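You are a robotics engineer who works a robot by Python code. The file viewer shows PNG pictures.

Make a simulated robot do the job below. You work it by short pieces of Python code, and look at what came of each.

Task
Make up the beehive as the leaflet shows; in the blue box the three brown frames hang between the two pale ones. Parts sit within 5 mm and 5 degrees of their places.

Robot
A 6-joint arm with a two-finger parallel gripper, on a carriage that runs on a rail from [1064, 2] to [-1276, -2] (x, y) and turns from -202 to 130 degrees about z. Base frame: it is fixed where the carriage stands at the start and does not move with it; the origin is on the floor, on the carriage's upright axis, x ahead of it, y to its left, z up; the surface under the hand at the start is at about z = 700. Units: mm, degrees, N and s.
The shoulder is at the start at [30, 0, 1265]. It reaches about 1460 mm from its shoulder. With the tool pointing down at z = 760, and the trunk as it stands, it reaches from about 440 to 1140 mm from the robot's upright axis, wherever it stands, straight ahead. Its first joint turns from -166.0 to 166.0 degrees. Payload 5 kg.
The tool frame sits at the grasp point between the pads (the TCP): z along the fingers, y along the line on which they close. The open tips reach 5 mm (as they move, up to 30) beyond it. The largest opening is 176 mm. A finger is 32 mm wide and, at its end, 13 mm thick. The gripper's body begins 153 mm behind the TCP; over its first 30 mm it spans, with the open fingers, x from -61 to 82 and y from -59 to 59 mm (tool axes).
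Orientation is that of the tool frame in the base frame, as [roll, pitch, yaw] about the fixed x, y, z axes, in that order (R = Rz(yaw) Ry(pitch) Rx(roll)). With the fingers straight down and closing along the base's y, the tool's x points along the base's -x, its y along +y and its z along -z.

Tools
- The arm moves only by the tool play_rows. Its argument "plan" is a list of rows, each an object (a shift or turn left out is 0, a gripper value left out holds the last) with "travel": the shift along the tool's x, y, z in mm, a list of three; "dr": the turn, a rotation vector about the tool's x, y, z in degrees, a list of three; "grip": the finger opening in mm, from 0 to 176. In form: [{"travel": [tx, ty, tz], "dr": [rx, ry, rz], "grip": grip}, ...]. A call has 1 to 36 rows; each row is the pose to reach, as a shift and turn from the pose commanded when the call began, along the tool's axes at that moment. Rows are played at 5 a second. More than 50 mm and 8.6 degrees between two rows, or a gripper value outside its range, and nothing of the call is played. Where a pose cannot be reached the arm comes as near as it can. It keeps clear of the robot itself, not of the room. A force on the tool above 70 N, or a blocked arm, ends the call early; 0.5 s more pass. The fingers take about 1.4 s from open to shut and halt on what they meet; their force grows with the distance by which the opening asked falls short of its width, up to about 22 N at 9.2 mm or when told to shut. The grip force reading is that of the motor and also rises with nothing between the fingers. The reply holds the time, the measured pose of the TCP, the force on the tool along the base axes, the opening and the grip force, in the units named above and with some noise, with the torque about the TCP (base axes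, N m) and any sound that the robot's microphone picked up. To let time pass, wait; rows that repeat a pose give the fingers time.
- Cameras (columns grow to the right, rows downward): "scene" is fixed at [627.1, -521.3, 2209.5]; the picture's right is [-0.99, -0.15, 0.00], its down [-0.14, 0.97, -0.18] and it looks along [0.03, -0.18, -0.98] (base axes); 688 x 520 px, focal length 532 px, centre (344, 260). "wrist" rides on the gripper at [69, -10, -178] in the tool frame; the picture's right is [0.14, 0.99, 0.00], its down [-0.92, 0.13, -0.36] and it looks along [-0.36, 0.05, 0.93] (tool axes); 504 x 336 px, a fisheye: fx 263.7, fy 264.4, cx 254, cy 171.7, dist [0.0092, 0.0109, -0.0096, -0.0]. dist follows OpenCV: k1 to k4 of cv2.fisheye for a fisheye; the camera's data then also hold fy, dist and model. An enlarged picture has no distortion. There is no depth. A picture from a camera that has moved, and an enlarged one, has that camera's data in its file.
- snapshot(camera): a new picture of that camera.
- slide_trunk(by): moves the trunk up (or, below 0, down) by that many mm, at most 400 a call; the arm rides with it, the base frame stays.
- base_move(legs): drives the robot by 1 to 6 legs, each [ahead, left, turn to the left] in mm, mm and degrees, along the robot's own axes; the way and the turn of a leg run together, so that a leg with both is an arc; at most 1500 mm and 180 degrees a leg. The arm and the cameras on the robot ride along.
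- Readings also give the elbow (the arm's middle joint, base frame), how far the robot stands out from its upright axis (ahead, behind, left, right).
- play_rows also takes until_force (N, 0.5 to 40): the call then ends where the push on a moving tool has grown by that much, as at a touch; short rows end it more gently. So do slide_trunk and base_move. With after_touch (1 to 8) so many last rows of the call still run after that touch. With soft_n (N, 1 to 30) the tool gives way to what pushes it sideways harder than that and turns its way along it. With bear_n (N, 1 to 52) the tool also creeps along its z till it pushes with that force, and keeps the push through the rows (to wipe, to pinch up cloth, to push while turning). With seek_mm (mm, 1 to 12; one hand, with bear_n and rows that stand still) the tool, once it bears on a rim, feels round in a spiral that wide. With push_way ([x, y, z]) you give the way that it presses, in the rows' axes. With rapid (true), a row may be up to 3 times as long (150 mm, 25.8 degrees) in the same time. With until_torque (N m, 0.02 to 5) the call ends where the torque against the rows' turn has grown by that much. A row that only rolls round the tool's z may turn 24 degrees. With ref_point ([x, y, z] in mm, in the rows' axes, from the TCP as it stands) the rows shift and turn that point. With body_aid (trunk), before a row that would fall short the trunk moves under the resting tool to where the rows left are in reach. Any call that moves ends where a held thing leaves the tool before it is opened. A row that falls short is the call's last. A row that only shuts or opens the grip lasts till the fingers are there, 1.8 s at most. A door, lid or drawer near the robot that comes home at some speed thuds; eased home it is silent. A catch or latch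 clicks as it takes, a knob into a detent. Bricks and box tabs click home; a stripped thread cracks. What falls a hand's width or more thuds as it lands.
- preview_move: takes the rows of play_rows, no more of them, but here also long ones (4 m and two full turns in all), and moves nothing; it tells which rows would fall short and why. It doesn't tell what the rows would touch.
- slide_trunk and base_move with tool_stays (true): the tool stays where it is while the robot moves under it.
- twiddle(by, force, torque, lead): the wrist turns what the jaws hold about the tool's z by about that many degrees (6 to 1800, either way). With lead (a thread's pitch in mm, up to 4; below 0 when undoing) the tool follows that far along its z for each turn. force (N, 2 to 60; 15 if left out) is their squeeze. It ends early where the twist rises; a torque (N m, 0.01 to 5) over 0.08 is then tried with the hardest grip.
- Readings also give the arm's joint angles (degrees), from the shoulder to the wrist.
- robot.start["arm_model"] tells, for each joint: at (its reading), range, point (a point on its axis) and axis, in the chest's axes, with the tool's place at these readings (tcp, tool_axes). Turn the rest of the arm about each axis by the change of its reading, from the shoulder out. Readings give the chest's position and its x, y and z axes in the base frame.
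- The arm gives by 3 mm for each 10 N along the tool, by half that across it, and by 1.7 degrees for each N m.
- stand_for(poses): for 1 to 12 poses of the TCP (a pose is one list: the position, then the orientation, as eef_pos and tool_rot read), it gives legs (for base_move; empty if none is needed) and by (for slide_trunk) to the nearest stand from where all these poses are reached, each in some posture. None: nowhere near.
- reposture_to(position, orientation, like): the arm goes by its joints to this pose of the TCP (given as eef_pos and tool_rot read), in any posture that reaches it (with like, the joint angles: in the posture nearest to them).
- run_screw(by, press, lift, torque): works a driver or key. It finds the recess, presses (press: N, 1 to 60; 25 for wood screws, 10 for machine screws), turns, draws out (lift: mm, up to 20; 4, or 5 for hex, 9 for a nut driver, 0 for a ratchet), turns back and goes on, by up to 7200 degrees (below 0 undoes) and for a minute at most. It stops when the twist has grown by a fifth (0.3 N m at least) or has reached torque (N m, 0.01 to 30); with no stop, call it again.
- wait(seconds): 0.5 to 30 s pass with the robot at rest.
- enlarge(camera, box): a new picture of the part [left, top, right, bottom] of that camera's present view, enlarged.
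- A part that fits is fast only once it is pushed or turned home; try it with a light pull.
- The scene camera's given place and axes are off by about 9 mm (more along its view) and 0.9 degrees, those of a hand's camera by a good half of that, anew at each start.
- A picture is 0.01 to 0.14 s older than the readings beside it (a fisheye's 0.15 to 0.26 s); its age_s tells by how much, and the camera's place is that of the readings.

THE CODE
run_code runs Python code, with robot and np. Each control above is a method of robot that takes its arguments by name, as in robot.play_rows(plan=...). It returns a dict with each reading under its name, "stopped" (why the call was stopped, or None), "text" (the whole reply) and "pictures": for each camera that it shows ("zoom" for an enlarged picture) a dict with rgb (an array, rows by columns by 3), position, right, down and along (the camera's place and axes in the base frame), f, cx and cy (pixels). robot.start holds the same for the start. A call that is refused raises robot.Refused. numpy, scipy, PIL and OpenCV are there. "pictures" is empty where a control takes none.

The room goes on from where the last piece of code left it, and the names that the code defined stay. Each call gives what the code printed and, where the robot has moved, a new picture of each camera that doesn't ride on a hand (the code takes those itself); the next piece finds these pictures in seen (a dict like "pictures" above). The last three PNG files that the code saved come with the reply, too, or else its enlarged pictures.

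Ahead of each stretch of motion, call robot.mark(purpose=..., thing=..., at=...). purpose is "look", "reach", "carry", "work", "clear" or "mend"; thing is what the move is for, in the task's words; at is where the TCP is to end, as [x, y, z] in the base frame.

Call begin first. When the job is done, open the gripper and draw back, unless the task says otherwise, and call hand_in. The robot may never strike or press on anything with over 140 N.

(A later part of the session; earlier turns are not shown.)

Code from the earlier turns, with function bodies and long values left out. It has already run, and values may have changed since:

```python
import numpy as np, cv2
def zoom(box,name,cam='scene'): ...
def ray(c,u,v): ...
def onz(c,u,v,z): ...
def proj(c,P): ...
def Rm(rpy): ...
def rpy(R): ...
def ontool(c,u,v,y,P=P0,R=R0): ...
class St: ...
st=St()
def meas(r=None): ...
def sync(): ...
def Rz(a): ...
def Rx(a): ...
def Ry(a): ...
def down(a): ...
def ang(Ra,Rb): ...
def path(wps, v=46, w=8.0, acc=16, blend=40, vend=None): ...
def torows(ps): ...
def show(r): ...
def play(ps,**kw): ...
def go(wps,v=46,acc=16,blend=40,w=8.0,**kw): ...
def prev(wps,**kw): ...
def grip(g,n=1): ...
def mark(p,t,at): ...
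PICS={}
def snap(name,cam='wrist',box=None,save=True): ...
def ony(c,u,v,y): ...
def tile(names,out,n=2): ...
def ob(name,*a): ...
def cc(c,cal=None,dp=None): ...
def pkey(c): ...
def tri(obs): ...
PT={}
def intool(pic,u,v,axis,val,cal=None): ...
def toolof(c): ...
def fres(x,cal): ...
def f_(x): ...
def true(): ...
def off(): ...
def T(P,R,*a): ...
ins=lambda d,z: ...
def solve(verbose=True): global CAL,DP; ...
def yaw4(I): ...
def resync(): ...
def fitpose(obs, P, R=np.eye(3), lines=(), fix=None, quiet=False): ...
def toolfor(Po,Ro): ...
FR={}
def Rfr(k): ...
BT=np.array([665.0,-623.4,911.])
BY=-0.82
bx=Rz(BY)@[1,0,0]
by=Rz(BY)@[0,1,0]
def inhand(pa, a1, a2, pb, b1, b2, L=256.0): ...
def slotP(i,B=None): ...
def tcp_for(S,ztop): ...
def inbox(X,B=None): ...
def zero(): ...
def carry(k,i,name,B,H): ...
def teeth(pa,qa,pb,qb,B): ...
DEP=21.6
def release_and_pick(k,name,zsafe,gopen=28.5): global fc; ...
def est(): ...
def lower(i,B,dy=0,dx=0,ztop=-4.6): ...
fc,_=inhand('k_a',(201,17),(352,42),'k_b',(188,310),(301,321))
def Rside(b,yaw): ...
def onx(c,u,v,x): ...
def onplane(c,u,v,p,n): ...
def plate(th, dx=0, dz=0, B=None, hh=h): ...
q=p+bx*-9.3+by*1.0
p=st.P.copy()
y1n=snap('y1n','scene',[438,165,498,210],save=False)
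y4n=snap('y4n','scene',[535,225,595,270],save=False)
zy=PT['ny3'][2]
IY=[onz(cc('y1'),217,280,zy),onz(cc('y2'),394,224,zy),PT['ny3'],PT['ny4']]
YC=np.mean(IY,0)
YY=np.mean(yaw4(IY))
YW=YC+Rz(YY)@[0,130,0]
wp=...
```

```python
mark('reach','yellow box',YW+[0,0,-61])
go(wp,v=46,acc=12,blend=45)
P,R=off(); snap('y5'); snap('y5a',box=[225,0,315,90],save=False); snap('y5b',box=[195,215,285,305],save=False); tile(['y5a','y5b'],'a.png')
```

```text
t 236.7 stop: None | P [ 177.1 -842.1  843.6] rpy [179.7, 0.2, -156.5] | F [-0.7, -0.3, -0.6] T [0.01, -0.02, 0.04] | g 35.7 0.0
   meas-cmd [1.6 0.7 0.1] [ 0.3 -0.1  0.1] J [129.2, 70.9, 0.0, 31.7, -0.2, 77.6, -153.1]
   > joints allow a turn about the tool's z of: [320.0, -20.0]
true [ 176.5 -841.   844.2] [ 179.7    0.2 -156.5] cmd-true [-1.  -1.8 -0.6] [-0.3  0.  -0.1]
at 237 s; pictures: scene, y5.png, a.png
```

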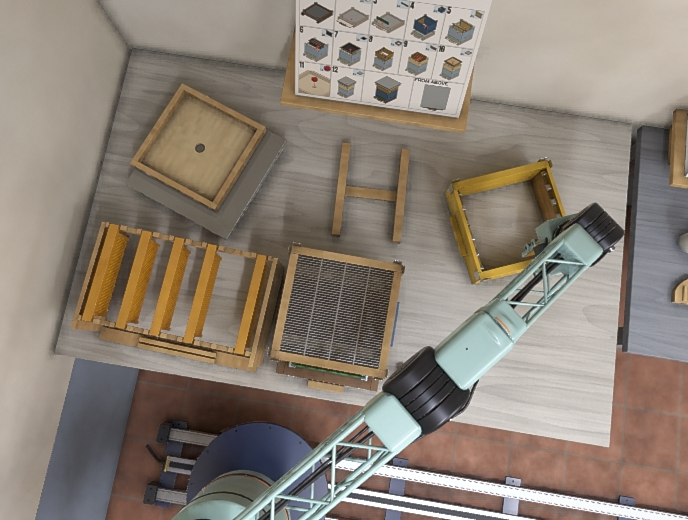

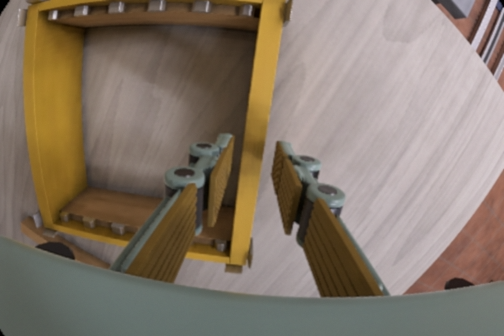

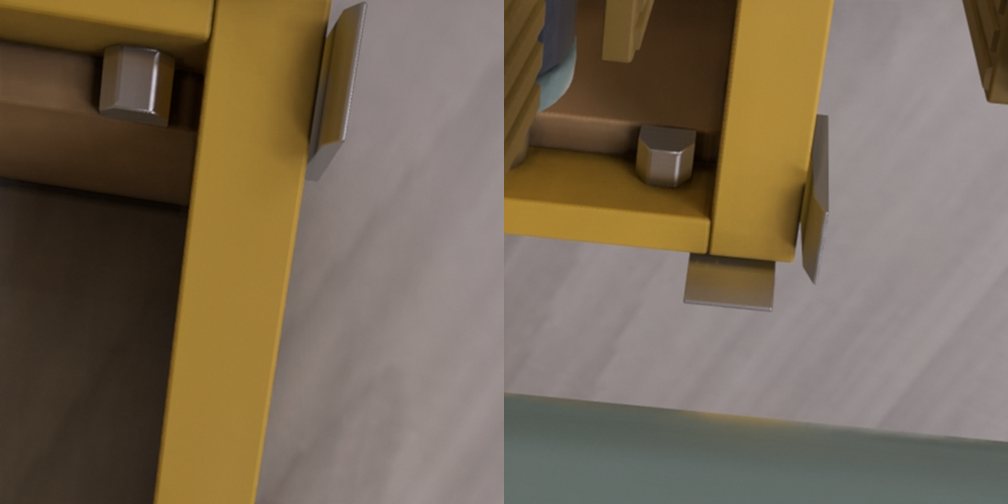

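```python
def ends(pa,qa,pb,qb,L,z=45):
    for _ in range(4):
        a=intool(pa,*qa,2,z); b=intool(pb,*qb,2,z); z=(z+185.4)*L/np.linalg.norm(a-b)-185.4
    a=intool(pa,*qa,2,z); b=intool(pb,*qb,2,z); print(a,b); return (a+b)/2,np.degrees(np.arctan2((a-b)[1],(a-b)[0]))
m,ya=ends('y5a',(209,42),'y5b',(207,219),260.7); print(m,ya,'inner bottom',intool('y5a',190,205,0,120+m[0]))
tgt=st.P+st.R@[m[0],m[1]+10,m[2]+59]; Rt=st.R@Rz(ya); print(tgt)
r=go([(tgt+[0,0,90],Rt,34),(tgt+[0,0,14],Rt,32)],v=22,acc=8,blend=8)
r=go([(tgt,Rt,32)],v=5,until_force=5)
grip(0); Pg,Rg=off(); snap('y6')
mark('carry','yellow box',[667,-493,957])
go([(st.P+[0,0,18],Rz(YY)@Rx(-2.0)@Rz(-YY)@st.R,0)],v=3,acc=2)
off(); snap('y7')
```

```text
[131.7 -10.1  48.2] [-129.   -10.    48.2]
[  1.3 -10.   48.2] -0.023897823127219643 inner bottom [121.3 -10.4 139.8]
[ 174.3 -843.4  736.3]
t 238.5 stop: None | P [ 175.8 -843.8  750.5] rpy [179.8, 0.0, -156.6] | F [0.5, -0.3, 0.6] T [0.02, 0.0, 0.01] | g 32.4 0.2
   meas-cmd [ 1.5 -0.4  0.2] [ 0.2  0.1 -0.1] J [129.2, 74.8, 0.0, 34.0, -0.2, 71.1, -153.2]
   > joints allow a turn about the tool's z of: [320.0, -20.0]
t 239.6 stop: None | P [ 175.5 -841.9  737.5] rpy [179.8, -0.1, -156.6] | F [0.1, 0.2, 0.7] T [0.0, 0.0, 0.01] | g 32.4 0.2
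   meas-cmd [1.2 1.5 1.2] [ 0.1  0.2 -0.1] J [129.2, 75.1, 0.0, 34.9, -0.2, 69.8, -153.2]
   > joints allow a turn about the tool's z of: [320.0, -20.0]
t 240.4 stop: None | P [ 175.3 -842.   737.3] rpy [179.8, -0.1, -156.6] | F [0.1, 0.7, 0.7] T [-0.02, 0.05, -0.01] | g 20.0 21.7
   meas-cmd [1.  1.4 1. ] [ 0.1  0.2 -0.1] J [129.2, 75.2, 0.0, 34.8, -0.2, 69.9, -153.2]
   > mean force: [-0.18, 0.16, 0.24]
   > joints allow a turn about the tool's z of: [320.0, -20.0]
true [ 174.1 -842.9  737.7] [ 179.8   -0.2 -156.5] cmd-true [ 0.2 -0.5 -1.4] [-0.  -0.3 -0. ]
t 242.3 stop: None | P [ 176.  -843.4  751.6] rpy [179.6, -0.3, -156.4] | F [-0.2, 0.1, -9.8] T [1.14, 0.54, 0.04] | g 20.0 21.6
   meas-cmd [ 1.7  0.  -2.7] [2.1 1.2 0.1] J [129.1, 74.4, 0.0, 34.7, -0.6, 70.7, -153.0]
   > joints allow a turn about the tool's z of: [320.0, -10.0]
true [ 175.  -842.7  751.9] [ 179.6   -0.4 -156.4] cmd-true [-0.7 -0.7  2.4] [-2.  -1.3 -0.1]
at 242 s; pictures: scene, y6.png, y7.png
```

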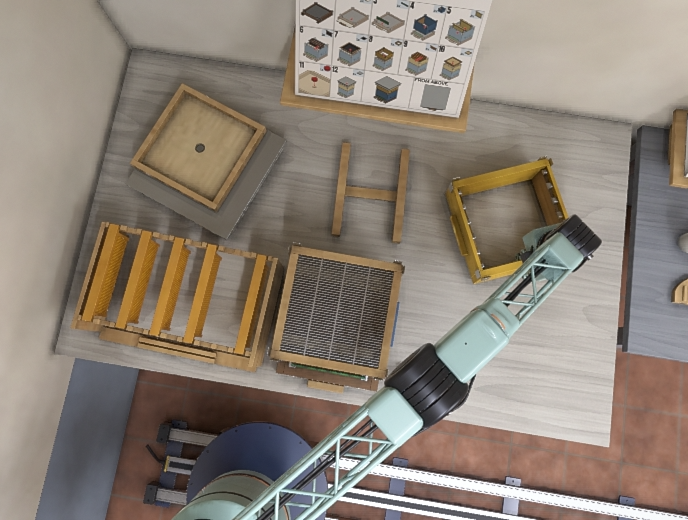

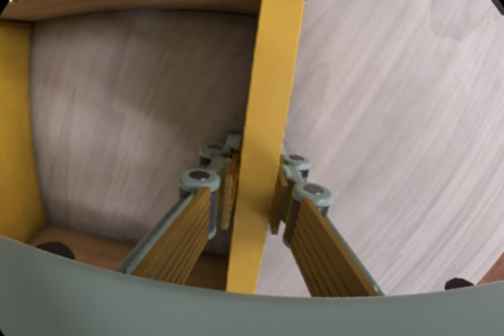

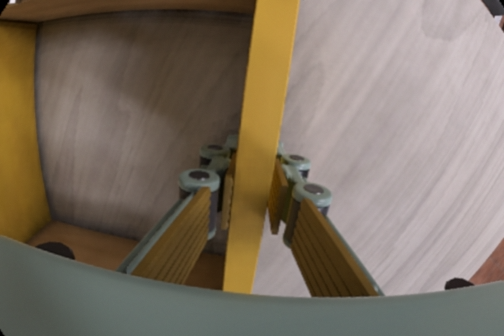

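```python
snap('y7a',box=[5,0,75,60],save=False); snap('y7b',box=[20,190,90,260],save=False); snap('y7c',box=[225,0,315,90],save=False); snap('y7d',box=[200,225,280,305],save=False); tile(['y7a','y7b','y7c','y7d'],'a.png')
snap('y7e','scene',[438,163,498,208],save=False); snap('y7f','scene',[512,146,572,191],save=False); snap('y7g','scene',[455,248,515,293],save=False); tile(['y7e','y7f','y7g'],'b.png')
```

```text
at 242 s; pictures: a.png, b.png
```

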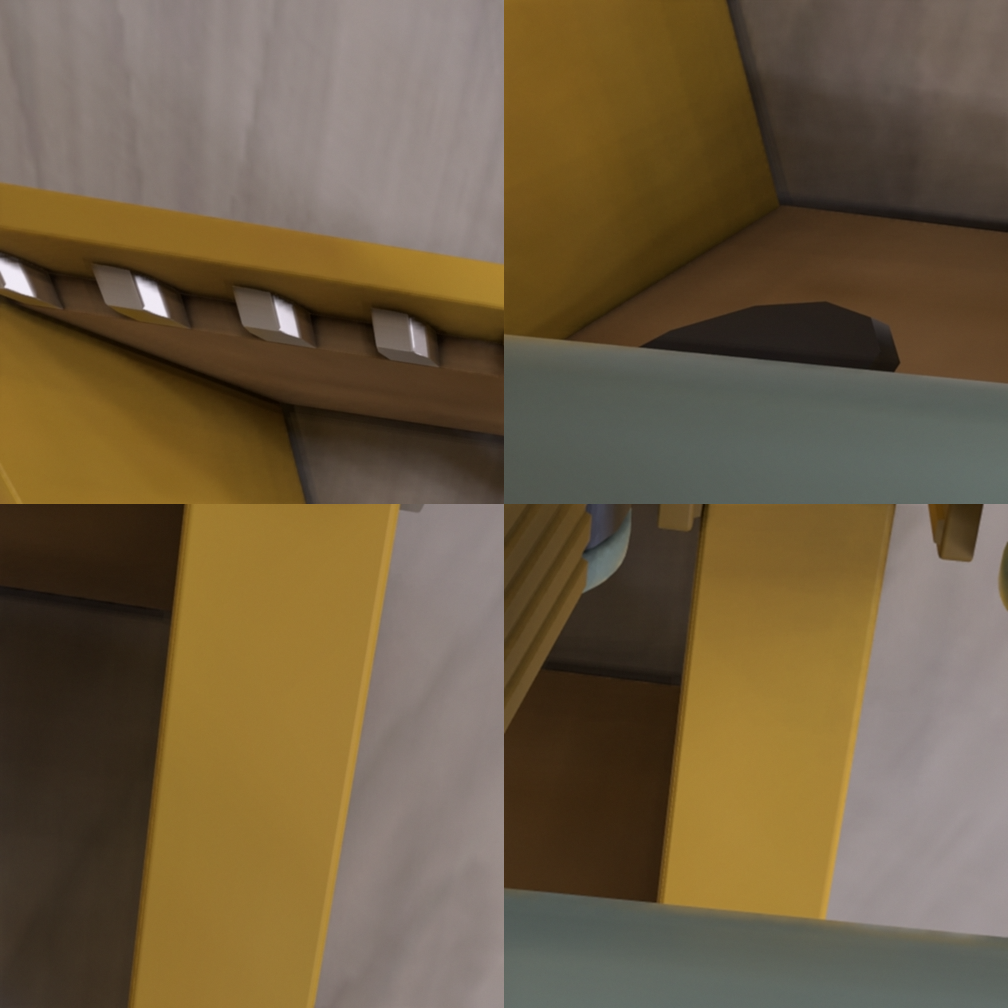

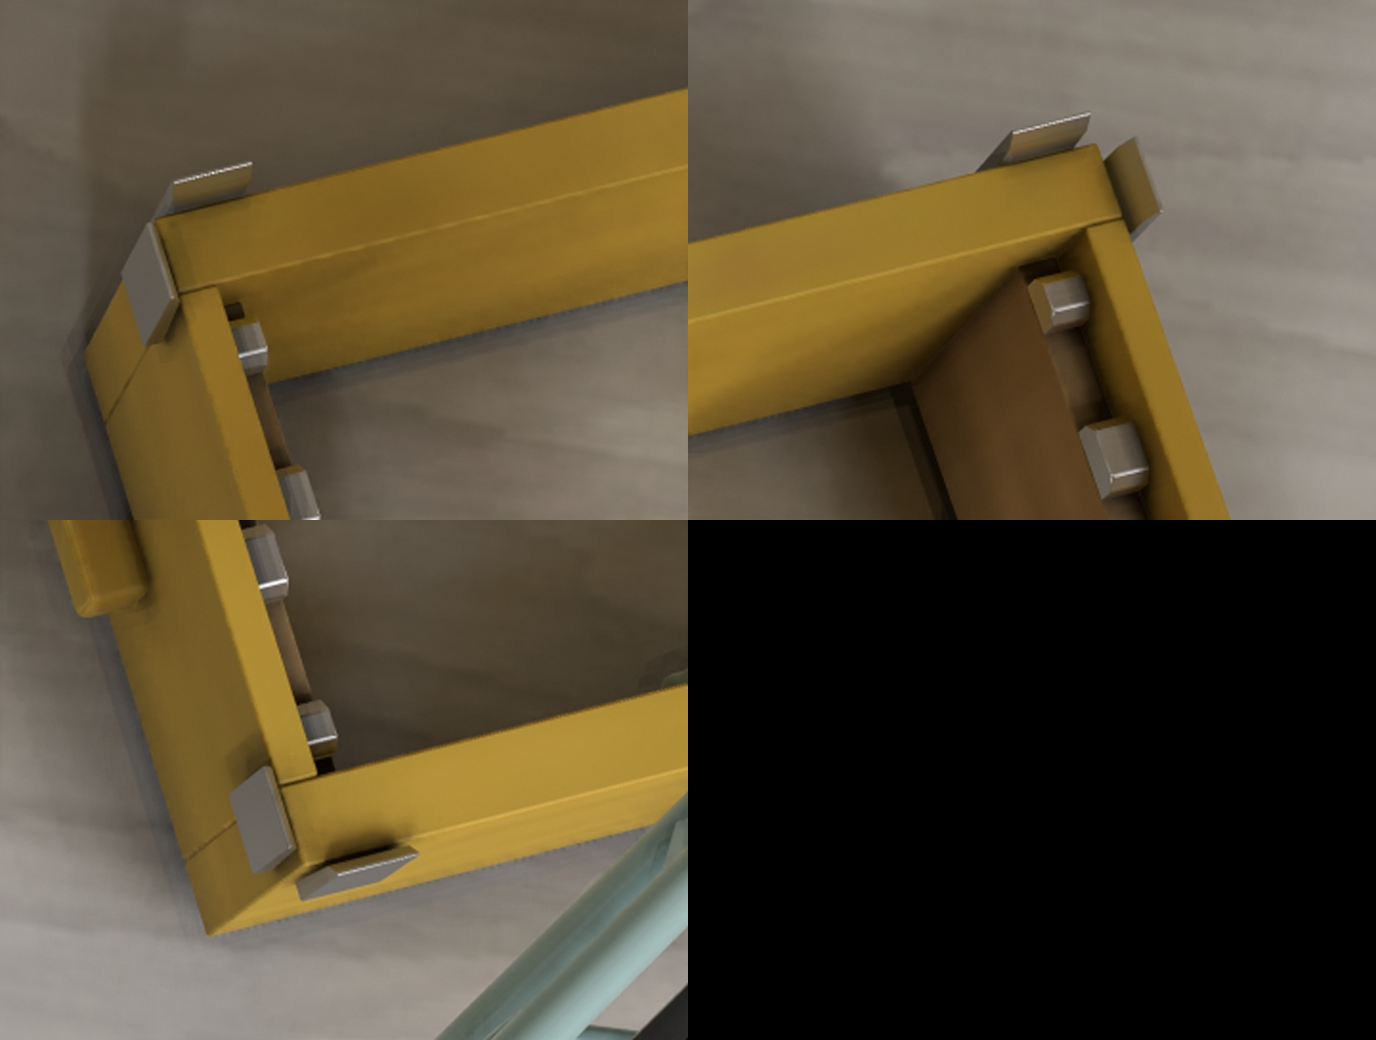

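```python
Hy=96
Li=((-100,120,Hy),(100,120,Hy)); Lo=((-100,140,Hy),(100,140,Hy))
Pb_,Rb_=fitpose([('y7e',218,286,(130.5,-120,Hy)),('y7e',85,353,(140,-140,0)),('y7f',400,227,(-130.5,-120,Hy)),('y7f',409,144,(-140,-140,Hy)),('y7f',225,381,(-120,-120,0)),('y7g',317,254,(130.5,120,Hy)),('y7g',208,415,(140,140,0)),('y7a',288,404,(-120,-120,0)),('y7b',275,204,(120,-120,0))],np.array([227,-962,712.]),Rz(YY),
 lines=[('y7c',186,0)+Li,('y7c',131,503)+Li,('y7d',200,0)+Li,('y7d',155,400)+Li,('y7c',397,0)+Lo,('y7d',321,412)+Lo])
P,R=toolof(PICS['y7a']); hP,hR=R.T@(Pb_-P),R.T@Rb_; print(hP,rpy(hR))
ET=BT+[0,0,9.5]
zero()
a=toolfor([232,-958,860],Rz(22)); b=toolfor([380,-860,990],Rz(12)); c=toolfor(ET+[-20,-15,72],Rz(BY+0.5)); d_=toolfor(ET+[0,0,36],Rz(BY))
wp=[(a[0],a[1],0),(b[0],b[1],0),(c[0],c[1],0),(d_[0],d_[1],0)]
print(d_[0],rpy(d_[1])); prev(wp)
for t,(P_,R_,g) in enumerate(path(wp,v=26,acc=3,blend=45)):
    o=P_+R_@hP; K=np.array([o+R_@hR@[sx*150,sy*146,0] for sx in (-1,1) for sy in (-1,1)])
    if t%3==0: print(o,'max x,y',K[:,:2].max(0),'low',K[:,2].min().round(1))
```

```text
fit [ 226.4 -961.1  710.2] [ 2.2  0.2 23.4] res [0.3 0.2 1.5 1.3 1.  0.6 0.6 2.9 0.9] [ 0.1  0.5  0.6  0.8 -0.2  0.4]
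[  -0.1 -129.3   40.8] [-178.2    0.2 -179.9]
[ 666.6 -492.9  992.8] [-178.2   -0.2  179.3]
every row is in reach
[ 226.6 -963.1  720.7] max x,y [ 422.1 -769.7] low 719.5
[ 227.6 -962.2  746. ] max x,y [ 422.8 -769.1] low 745.1
[ 229.6 -960.3  797.6] max x,y [ 424.1 -767.9] low 797.1
[ 243.3 -950.9  863.5] max x,y [ 436.3 -760. ] low 863.5
[ 287.2 -922.   908.4] max x,y [ 475.4 -736.3] low 908.4
[ 335.1 -890.2  950.4] max x,y [ 517.8 -710.3] low 950.4
[ 384.1 -855.7  985.1] max x,y [ 560.8 -682.1] low 985.1
[ 438.7 -811.5  990.4] max x,y [ 610.3 -643.2] low 990.4
[ 494.1 -765.4  990.9] max x,y [ 660.1 -602.9] low 990.9
[ 549.4 -719.1  991.3] max x,y [ 709.5 -562.7] low 991.3
[ 604.5 -672.7  991.7] max x,y [ 758.4 -522.7] low 991.7
[ 645.2 -638.4  986. ] max x,y [ 796.1 -491.4] low 986.0
[ 661.6 -626.   962.2] max x,y [ 813.4 -478.1] low 962.2
at 242 s; pictures: scene
```

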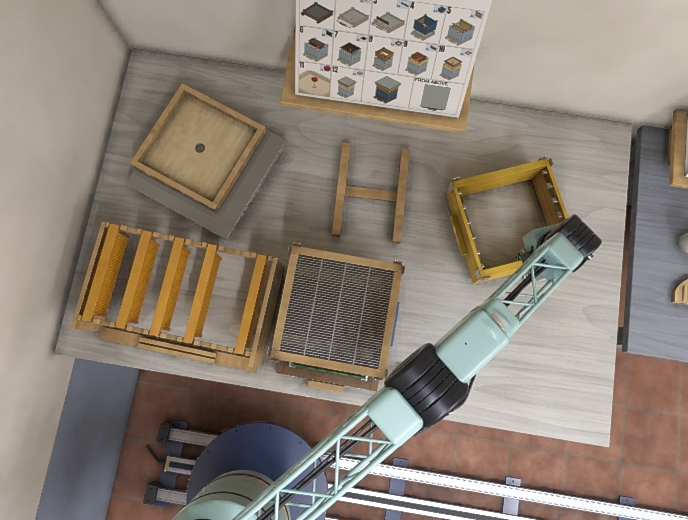

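```python
mark('carry','yellow box',toolfor(ET,Rz(BY))[0])
go(wp,v=26,acc=3,blend=45)
P,R=off(); print('box',P+R@hP,rpy(R@hR))
snap('y8'); snap('y8a',box=[5,0,75,60],save=False); snap('y8b',box=[20,190,90,260],save=False); snap('y8c',box=[225,0,315,90],save=False); snap('y8d',box=[200,225,280,305],save=False); tile(['y8a','y8b','y8c','y8d'],'a.png')
snap('h1','scene',[270,222,330,267],save=False); snap('h2','scene',[370,236,430,281],save=False); snap('h3','scene',[252,333,312,378],save=False); snap('h4','scene',[355,347,415,392],save=False)
tile(['h1','h2','h3','h4'],'b.png')
```

```text
t 251.8 stop: None | P [ 667.8 -491.5  995.4] rpy [-178.4, -0.3, 179.5] | F [-0.9, -0.1, -9.8] T [1.25, -0.02, -0.01] | g 20.0 21.4
   meas-cmd [1.2 1.4 2.6] [0.2 0.1 0.2] J [112.9, 15.2, 0.0, 128.7, 0.8, 34.5, -113.5]
   > joints allow a turn about the tool's z of: [280.0, -60.0]
true [ 667.2 -492.1  994.1] [-178.3   -0.2  179.4] cmd-true [-0.6 -0.8 -1.3] [-0.1  0.  -0.1]
box [ 666.  -622.5  957. ] [ 0.1 -0.  -0.7]
at 252 s; pictures: scene, y8.png, a.png, b.png
```

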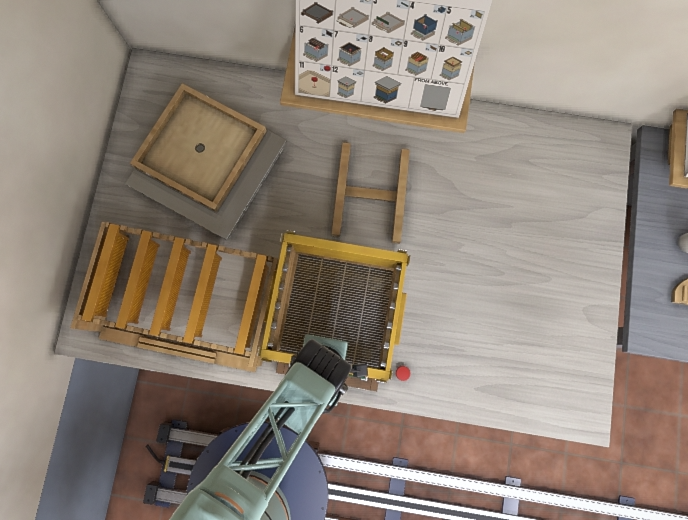

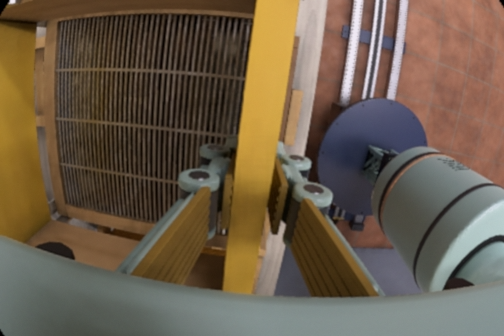

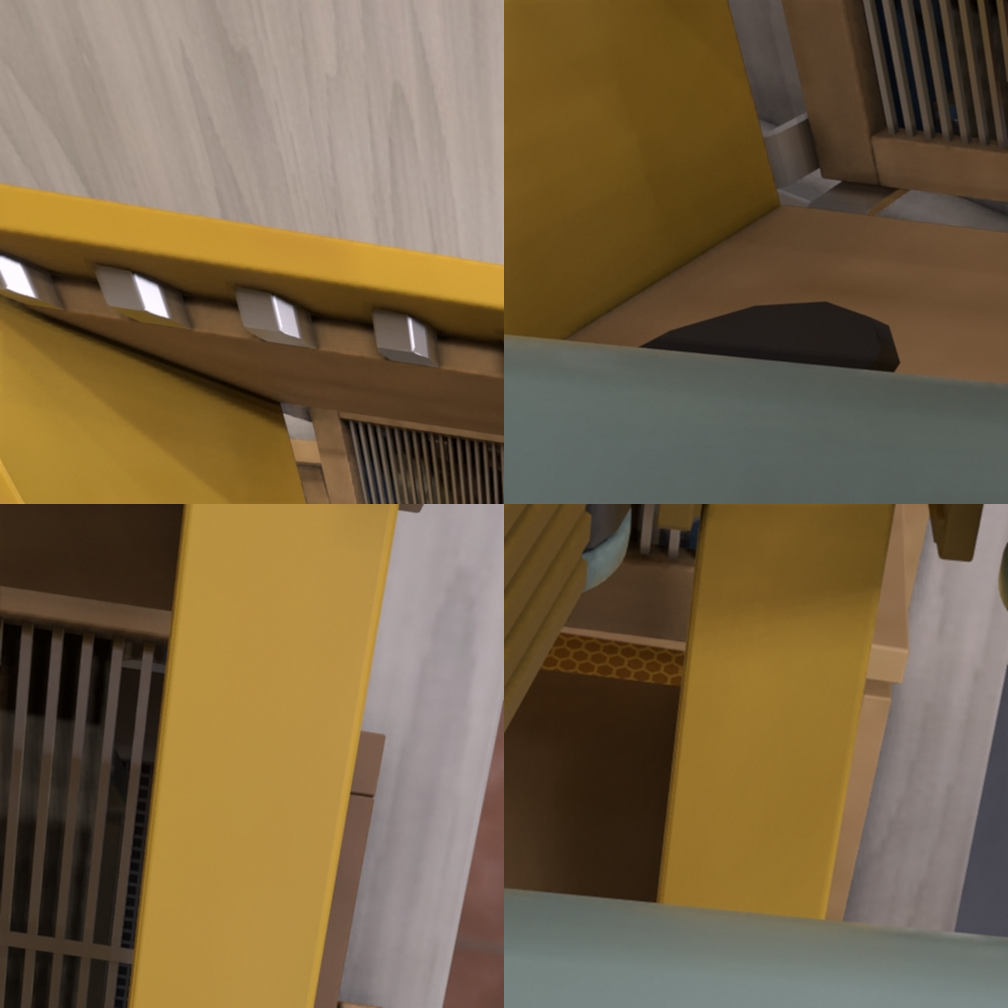

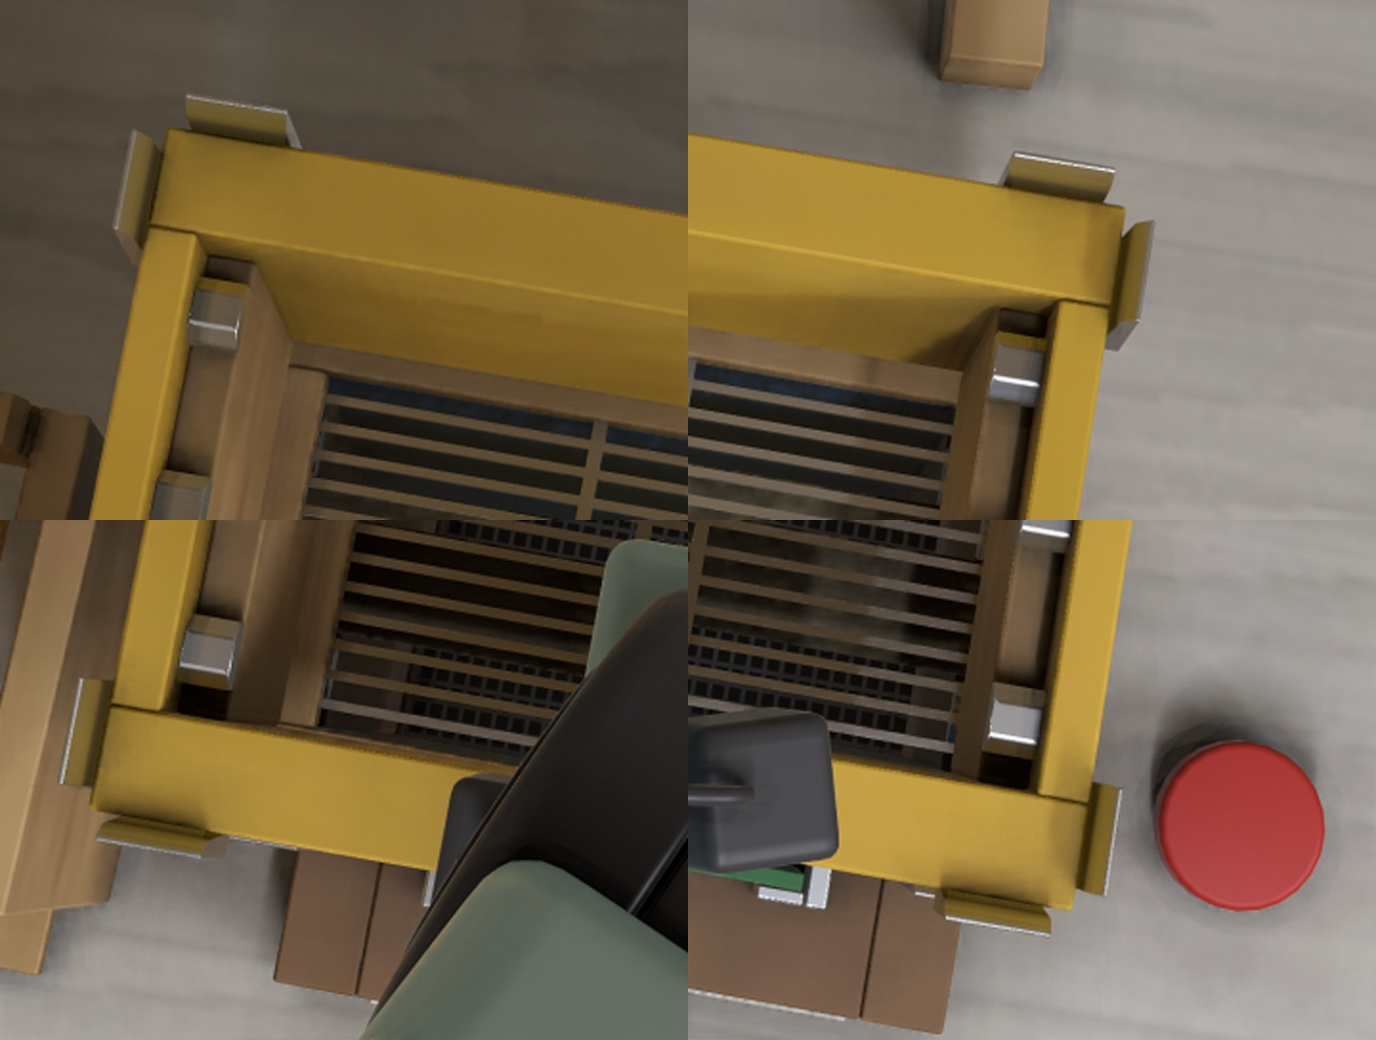

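```python
Pb_,Rb_=fitpose([('h1',169,128,(140,-140,Hy)),('h2',437,207,(-140,-140,Hy)),('h4',385,389,(-140,140,Hy)),('h3',91,286,(140,140,Hy)),('h1',294,342,(120,-120,0)),('h2',274,373,(-120,-120,0)),('y8a',282,403,(-120,-120,0)),('y8b',275,204,(120,-120,0))],P+R@hP,R@hR,
 lines=[('y8c',184,0)+Li,('y8c',129,503)+Li,('y8d',200,0)+Li,('y8d',155,400)+Li,('y8c',395,0)+Lo,('y8d',321,412)+Lo])
print(inbox(Pb_),'excluder corner by wrist',inbox(onz(cc('y8b'),368,137,920)))
e_=inbox(Pb_); Pb=st.P-bx*e_[0]-by*e_[1]
go([(Pb+[0,0,-10],None,0),(Pb+[0,0,-42],None,0)],v=3,blend=3,acc=3,until_force=8)
P,R=off(); print('box',P+R@hP,rpy(R@hR))
snap('y9b',box=[20,190,90,260],save=False); snap('y9a',box=[5,0,75,60],save=False); tile(['y9a','y9b'],'a.png')
```

```text
fit [ 667.9 -623.2  955.4] [-0.1  0.3 -0.6] res [0.7 1.1 0.9 1.  0.3 0.3 1.1 0.6] [0.2 0.5 0.7 0.8 0.1 0.7]
[ 2.9  0.2 44.9] excluder corner by wrist [ 119.5 -119.9    9.5]
t 255.0 stop: stopped in row 14: the force on the tool changed by as much as was asked; the commanded pose now lies on the row's line, as far along as the tool got | P [ 664.4 -490.3  961.4] rpy [-178.5, -0.3, 179.3] | F [0.3, 0.1, -7.6] T [1.36, -0.38, 0.14] | g 20.0 21.5
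   meas-cmd [ -2.2   2.6 -31.4] [ 0.3  0.1 -0. ] J [113.0, 17.9, 0.0, 130.4, 0.6, 30.2, -113.3]
   > joints allow a turn about the tool's z of: [280.0, -60.0]
   > stopped in row 14: the force on the tool changed by as much as was asked; the commanded pose now lies on the row's line, as far along as the tool got
true [ 666.2 -491.1  961.4] [-178.5   -0.4  179.3] cmd-true [-1.8  0.8 -0. ] [ 0.  -0.1 -0.1]
box [ 664.5 -621.5  924.1] [ 0.3  0.2 -0.8]
at 255 s; pictures: scene, a.png
```

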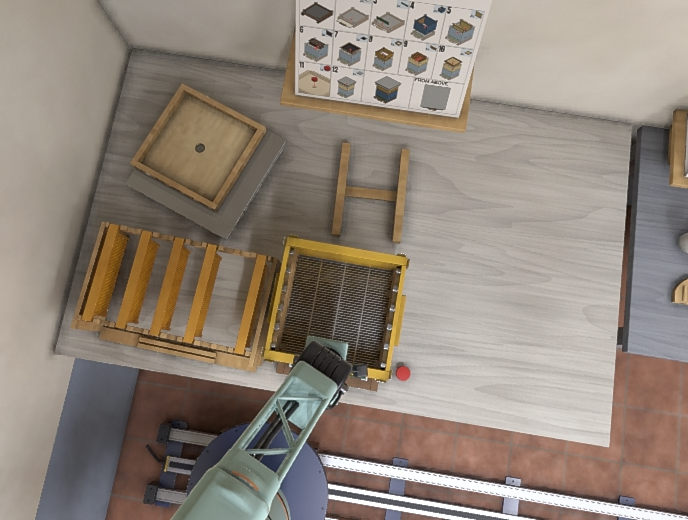

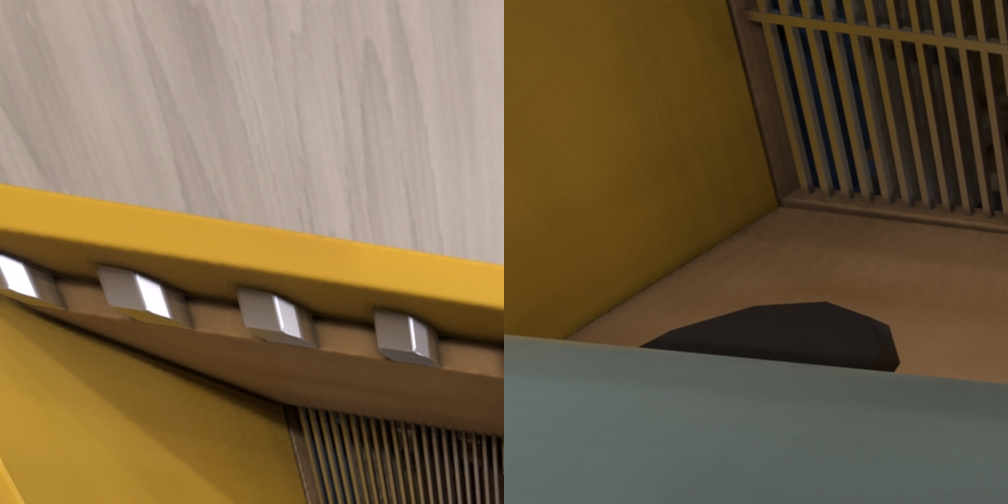

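```python
go([(st.P+[0,0,-2.2],Rx(1.5)@st.R,0)],v=2,acc=3)
mark('clear','yellow box',st.P+[0,0,130])
grip(40); off(); zero()
k=1; C=FR[k][0].copy(); C[2]=863.3
mark('reach','orange frame',C+[0,0,DEP])
p=st.P.copy()
wp=[([p[0],p[1],1040],down(-1),38,30),([p[0]+5,p[1],1090],down(-3),34),([870,-560,1090],down(-75),29),(C+[0,0,130],Rfr(k),28.5),(C+[0,0,42],Rfr(k),28.5)]
prev(wp)
go(wp,v=44,acc=11,blend=30)
off(); snap('o1')
snap('h1','scene',[272,226,332,271],save=False); snap('h2','scene',[368,238,428,283],save=False); snap('h3','scene',[254,333,314,378],save=False); snap('h4','scene',[353,347,413,392],save=False)
tile(['h1','h2','h3','h4'],'b.png')
snap('o1a',box=[20,0,150,110],save=False); snap('o1b',box=[235,0,305,70],save=False); snap('o1c',box=[205,215,275,285],save=False); tile(['o1a','o1b','o1c'],'a.png',3)
```

```text
t 256.2 stop: None | P [ 665.  -492.1  961. ] rpy [-178.6, -0.4, 179.4] | F [2.2, 1.0, 2.8] T [0.54, -0.02, 0.08] | g 20.0 21.6
   meas-cmd [ 0.6 -1.8  1.8] [-1.4  0.1  0.1] J [112.9, 18.0, 0.0, 130.2, 0.4, 30.4, -113.0]
   > joints allow a turn about the tool's z of: [280.0, -60.0]
t 257.5 stop: None | P [ 664.5 -491.6  961.2] rpy [-178.6, -0.5, 179.4] | F [-0.2, 0.5, 0.4] T [-0.04, 0.0, 0.0] | g 40.2 0.0
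   meas-cmd [ 0.1 -1.3  2. ] [-1.4  0.2  0.1] J [112.9, 18.0, 0.0, 130.3, 0.1, 30.3, -112.7]
   > mean force: [0.43, -0.25, -2.12]
   > joints allow a turn about the tool's z of: [280.0, -60.0]
true [ 665.  -491.5  961. ] [-178.6   -0.4  179.2] cmd-true [-0.6  1.2 -1.8] [ 1.4 -0.1  0.1]
every row is in reach
t 262.2 stop: None | P [ 886. -610.  906.] rpy [-179.9, 0.0, 87.5] | F [-0.6, 0.8, 0.8] T [-0.07, -0.01, 0.0] | g 28.9 0.0
   meas-cmd [-0.4 -0.3  0.7] [ 0.   0.1 -0.1] J [88.6, 27.2, 0.0, 122.7, -0.3, 30.0, 3.5]
   > joints allow a turn about the tool's z of: [170.0, -170.0]
true [ 886.7 -611.9  905.5] [-179.8    0.2   87.6] cmd-true [-0.3  2.2 -0.2] [ 0.2 -0.2 -0. ]
at 262 s; pictures: scene, o1.png, b.png, a.png
```

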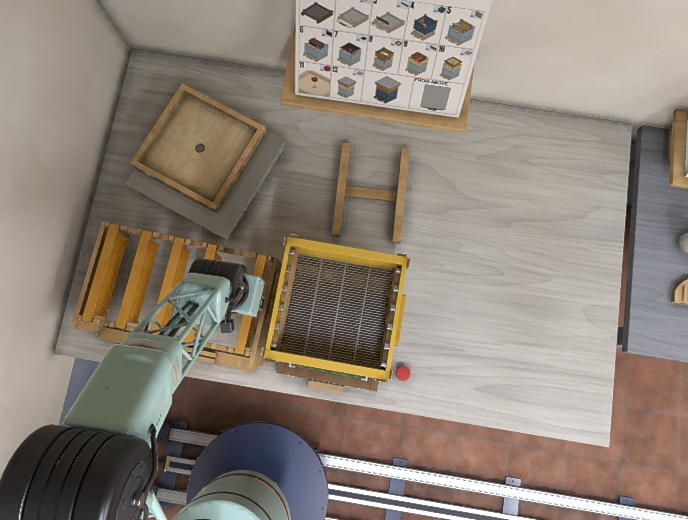

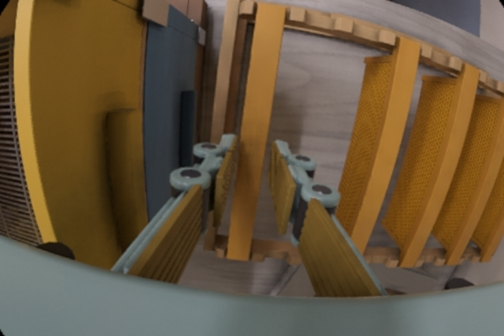

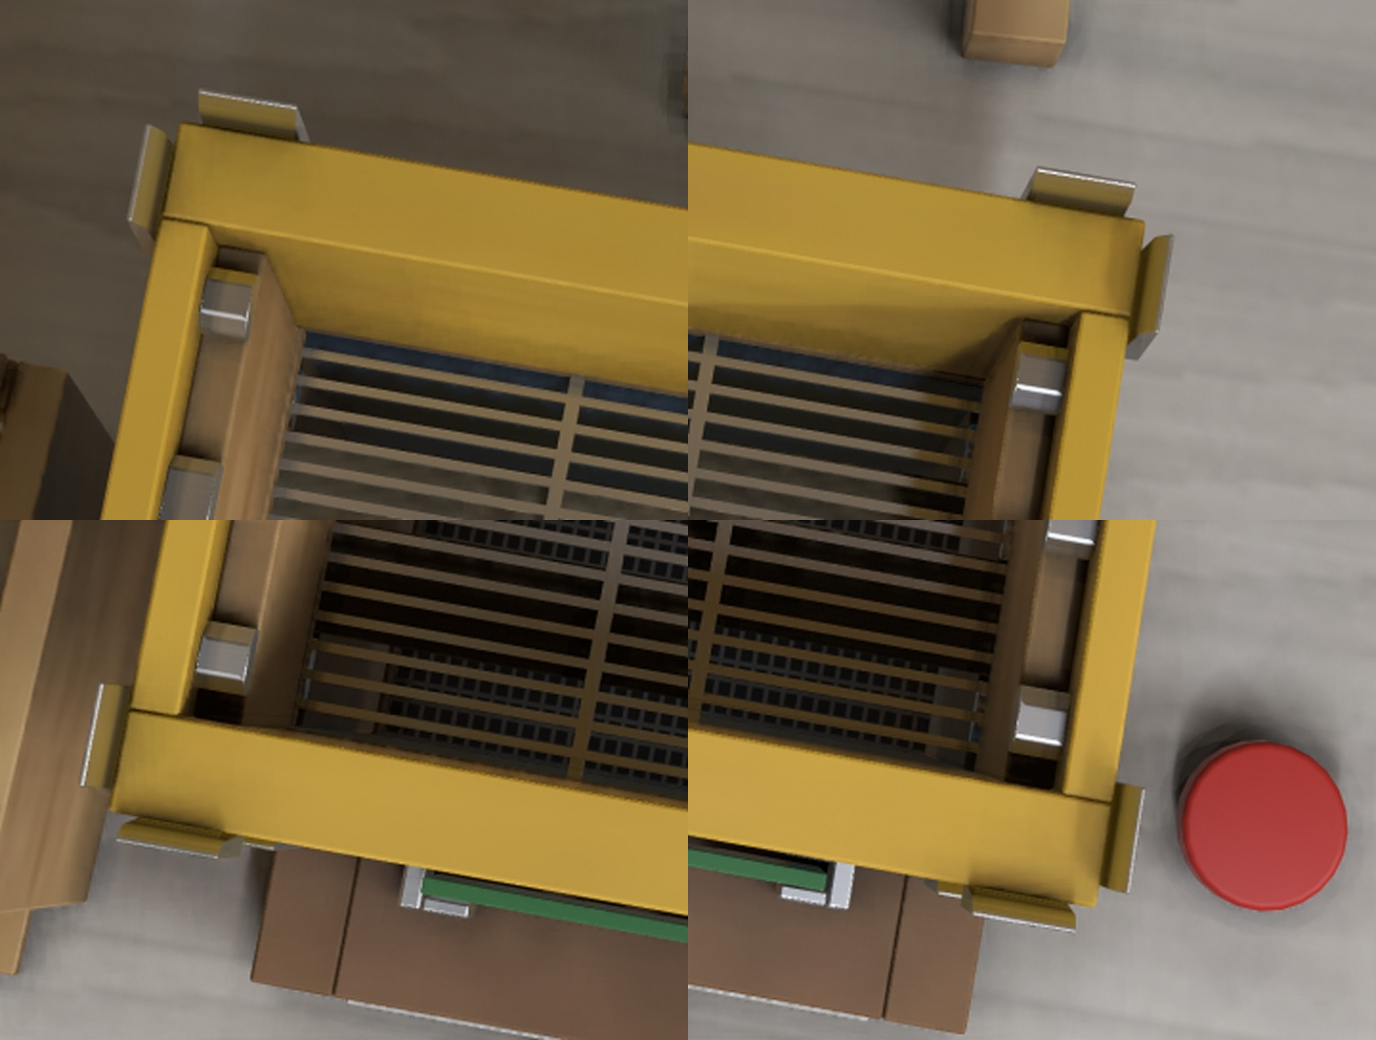

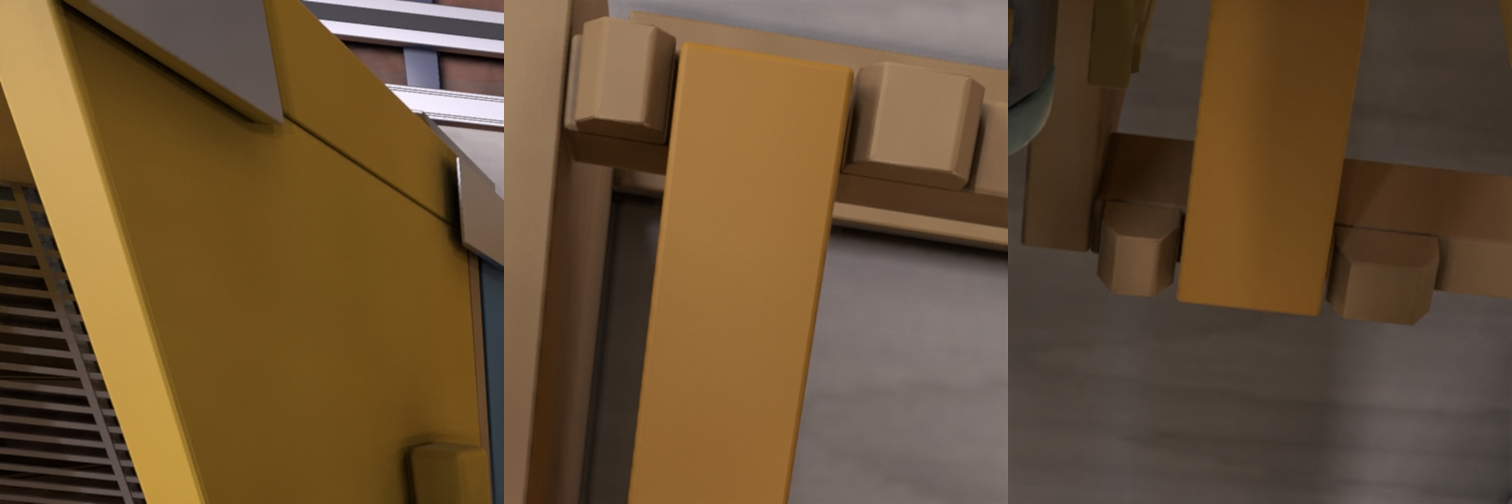

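```python
for z in (1014,1017,1020):
    O=[onz(cc('h1'),182,123,z),onz(cc('h2'),457,221,z),onz(cc('h4'),408,386,z),onz(cc('h3'),111,290,z)]
    print(z,np.mean(O,0),yaw4(O),[round(np.linalg.norm(O[i]-O[i-1]),1) for i in range(4)])
O=[onz(cc('h1'),182,123,1017),onz(cc('h2'),457,221,1017),onz(cc('h4'),408,386,1017),onz(cc('h3'),111,290,1017)]
YT=np.mean(O,0); YT[2]=1016.5; BY0=BY; BY=float(np.mean(yaw4(O))); bx=Rz(BY)@[1,0,0]; by=Rz(BY)@[0,1,0]; Rp=down(BY)
m,ya=inhand('o1b',(177,42),(350,69),'o1c',(169,300),(311,316)); print(m,ya)
tgt=st.P+st.R@[m[0],m[1],m[2]-DEP+0.6]
r=go([(tgt+[0,0,10],None,28.5),(tgt,None,28.5)],v=5,blend=3,until_force=6)
P,R=off()
def carry(k,i,name,B,H):
    S=slotP(i,B); zero(); p0=st.P.copy()
    zhi=B[2]+24+H+20
    mark('carry',name,tcp_for(S,B[2]-4))
    hi=tcp_for(S,zhi)
    z1=863+H+12+20
    wp=[(p0+[0,0,14],None,0,10),([p0[0],p0[1],z1+25],None,0)]
    q=np.array([min(p0[0],930),p0[1],hi[2]+8]); wp.append((q,down(-88),0))
    wp+=[(hi+[0,0,18],Rp,0),(tcp_for(S,B[2]+19),Rp,0,26)]
    r=go(wp,v=42,acc=9,blend=30)
    P,R=off(); print('frame ends',inbox(P+R@(fc+[128,0,0]),B),inbox(P+R@(fc-[128,0,0]),B))
    snap('k_a',box=[225,0,315,90],save=False); snap('k_b',box=[195,215,285,305],save=False); tile(['k_a','k_b'],'a.png'); snap('k_w')
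if P[2]<888:
    grip(0); fc=np.array([0,0,21.]); carry(1,-2,'orange frame',YT,80)
```

```text
1014 [ 665.1 -623.9 1014. ] (np.float64(-0.5753004796358467), np.float64(-0.6107003497453966)) [np.float64(280.8), np.float64(280.9), np.float64(281.3), np.float64(281.0)]
1017 [ 665.  -623.7 1017. ] (np.float64(-0.5753004796358541), np.float64(-0.6107003497454097)) [np.float64(280.1), np.float64(280.2), np.float64(280.6), np.float64(280.3)]
1020 [ 665.  -623.4 1020. ] (np.float64(-0.5753004796358552), np.float64(-0.6107003497453997)) [np.float64(279.4), np.float64(279.5), np.float64(279.9), np.float64(279.6)]
ends [129.9  -1.2  41.9] [-125.9   -1.1   41.9] w 23.9 23.8
[ 2.  -1.1 41.9] -0.02237001257372515
t 263.7 stop: None | P [ 885.2 -610.2  883.5] rpy [-179.9, 0.0, 87.5] | F [0.6, -0.4, -0.3] T [-0.11, -0.01, -0.02] | g 28.9 0.1
   meas-cmd [-0.2 -2.6 -0.9] [ 0.   0.1 -0.1] J [88.6, 28.9, 0.0, 123.6, -0.3, 27.4, 3.5]
   > joints allow a turn about the tool's z of: [170.0, -170.0]
true [ 886.8 -610.   884.5] [-179.8    0.1   87.6] cmd-true [-1.4  2.4 -0.1] [ 0.1 -0.2 -0. ]
t 264.2 stop: None | P [ 885.2 -610.4  883.4] rpy [-179.9, 0.0, 87.5] | F [1.0, 0.3, 0.0] T [-0.06, 0.0, 0.03] | g 24.1 21.5
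   meas-cmd [-0.2 -2.8 -1. ] [ 0.   0.1 -0.1] J [88.7, 28.9, 0.0, 123.6, -0.2, 27.3, 3.4]
   > mean force: [0.17, 0.2, 0.37]
   > joints allow a turn about the tool's z of: [170.0, -170.0]
t 270.3 stop: None | P [ 667.3 -713.9 1056.2] rpy [179.9, 0.0, 179.4] | F [0.5, -1.2, -1.8] T [-0.04, -0.02, -0.02] | g 24.1 22.3
   meas-cmd [ 2.7 -1.9 -0.3] [ 0.1 -0.  -0. ] J [106.0, 27.0, 0.0, 98.2, 0.0, 54.7, -105.8]
   > joints allow a turn about the tool's z of: [270.0, -60.0]
true [ 665.9 -713.5 1057.5] [-179.9   -0.   179.3] cmd-true [-1.3  1.6 -1. ] [ 0.1 -0.   0.1]
frame ends [-126.2  -89.7   20. ] [129.8 -90.1  19.9]
at 270 s; pictures: scene, a.png, k_w.png
```

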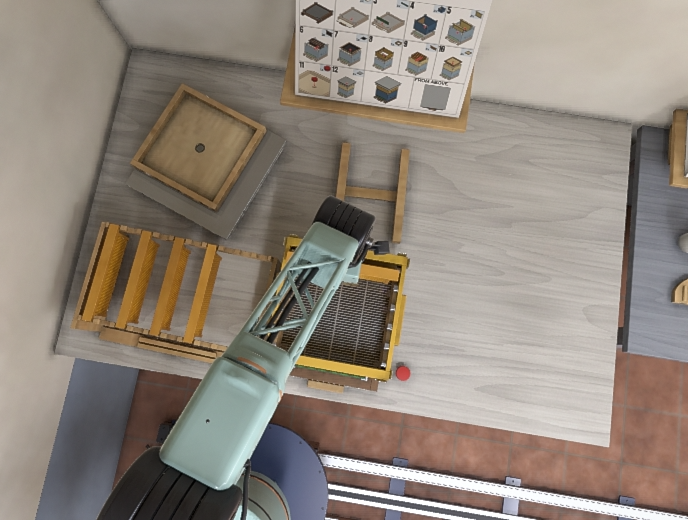

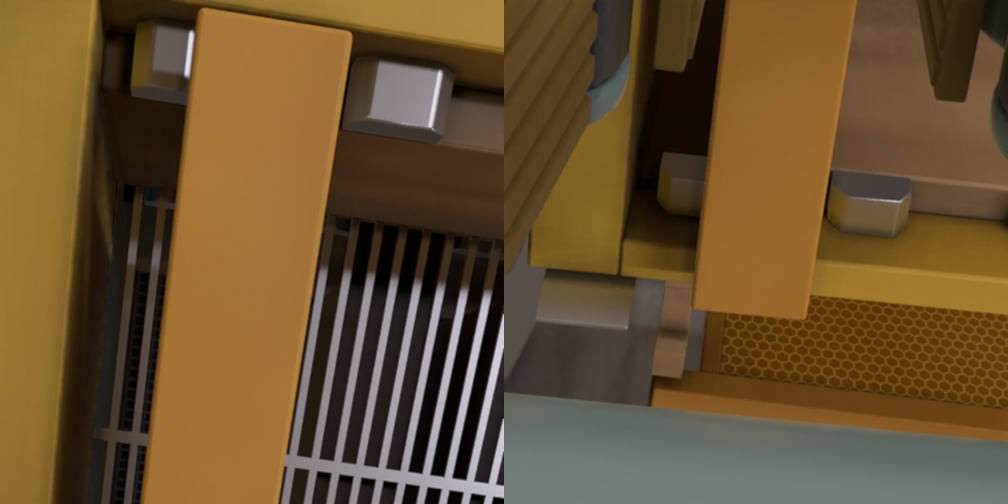

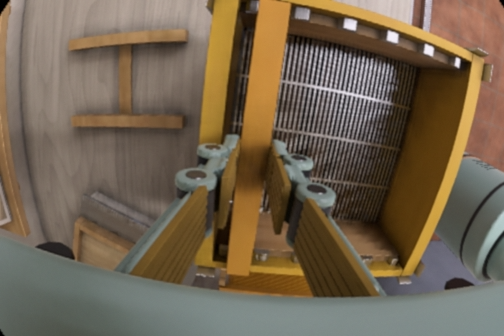

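```python
def slot_from(qa,qb,dy=28.):
    # qa,qb: inner top corner of the tooth beside the slot, near and far end (+y edge of the front tooth: dy=28; -y edge of the back tooth: dy=-28)
    m,ya=ends('k_a',qa,'k_b',qb,241.,z=48); m[1]-=dy; print('slot in tool',m,ya); return m,ya
def lower2(m,ya,B,clear=4.3):
    # m: slot centre at the teeth's top, in the tool frame; the seated bar's top is ~clear mm above it
    d=st.R@[m[0]-fc[0],m[1]-fc[1],0]; d[2]=0; dz=-(m[2]-clear-fc[2]); print('correct',d,dz)
    Pb=st.P+d
    r=go([(Pb+[0,0,-7],None,0),(Pb+[0,0,dz],None,0)],v=3.5,blend=3,until_force=6)
    P,R=est(); e=inbox(P+R@fc,B); print('frame at',e)
    snap('k_c',box=[225,0,315,90],save=False); snap('k_d',box=[195,215,285,305],save=False); tile(['k_c','k_d'],'seat.png')
    return e[2]<-1.0
fc,_=inhand('k_a',(198,8),(353,32),'k_b',(189,308),(303,319))
m,ya=slot_from((436,126),(400,201))
P,R=est(); print('teeth top',inbox(P+R@m,YT))
```

```text
ends [128.1  -0.2  19.7] [-127.9    0.5   19.7] w 24.0 23.6
[124.2  31.8  46.4] [-116.8   32.3   46.4]
slot in tool [ 3.7  4.  46.4] -0.1289730080989815
teeth top [ -2.1 -85.1  -6.2]
at 270 s; pictures: none, as the robot has not moved
```

```python
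m0,_=slot_from((419,137),(380,209))   # brown frame 3, which was seated without a shift (its centre was at x=0.7)
m2=m.copy(); m2[0]=m[0]-(m0[0]-0.7); m2[1]=m[1]-m0[1]+0.1; print(m2)
print('walls',intool('k_a',104,0,2,39.3),intool('k_b',120,240,2,39.3))
```

```text
[121.9  29.   45.7] [-119.1   28.1   45.7]
slot in tool [ 1.4  0.5 45.7] 0.21883622986385529
[ 2.9  3.6 46.4]
walls [132.7 -28.2  39.3] [-129.7  -28.3   39.3]
at 270 s; pictures: none, as the robot has not moved
```

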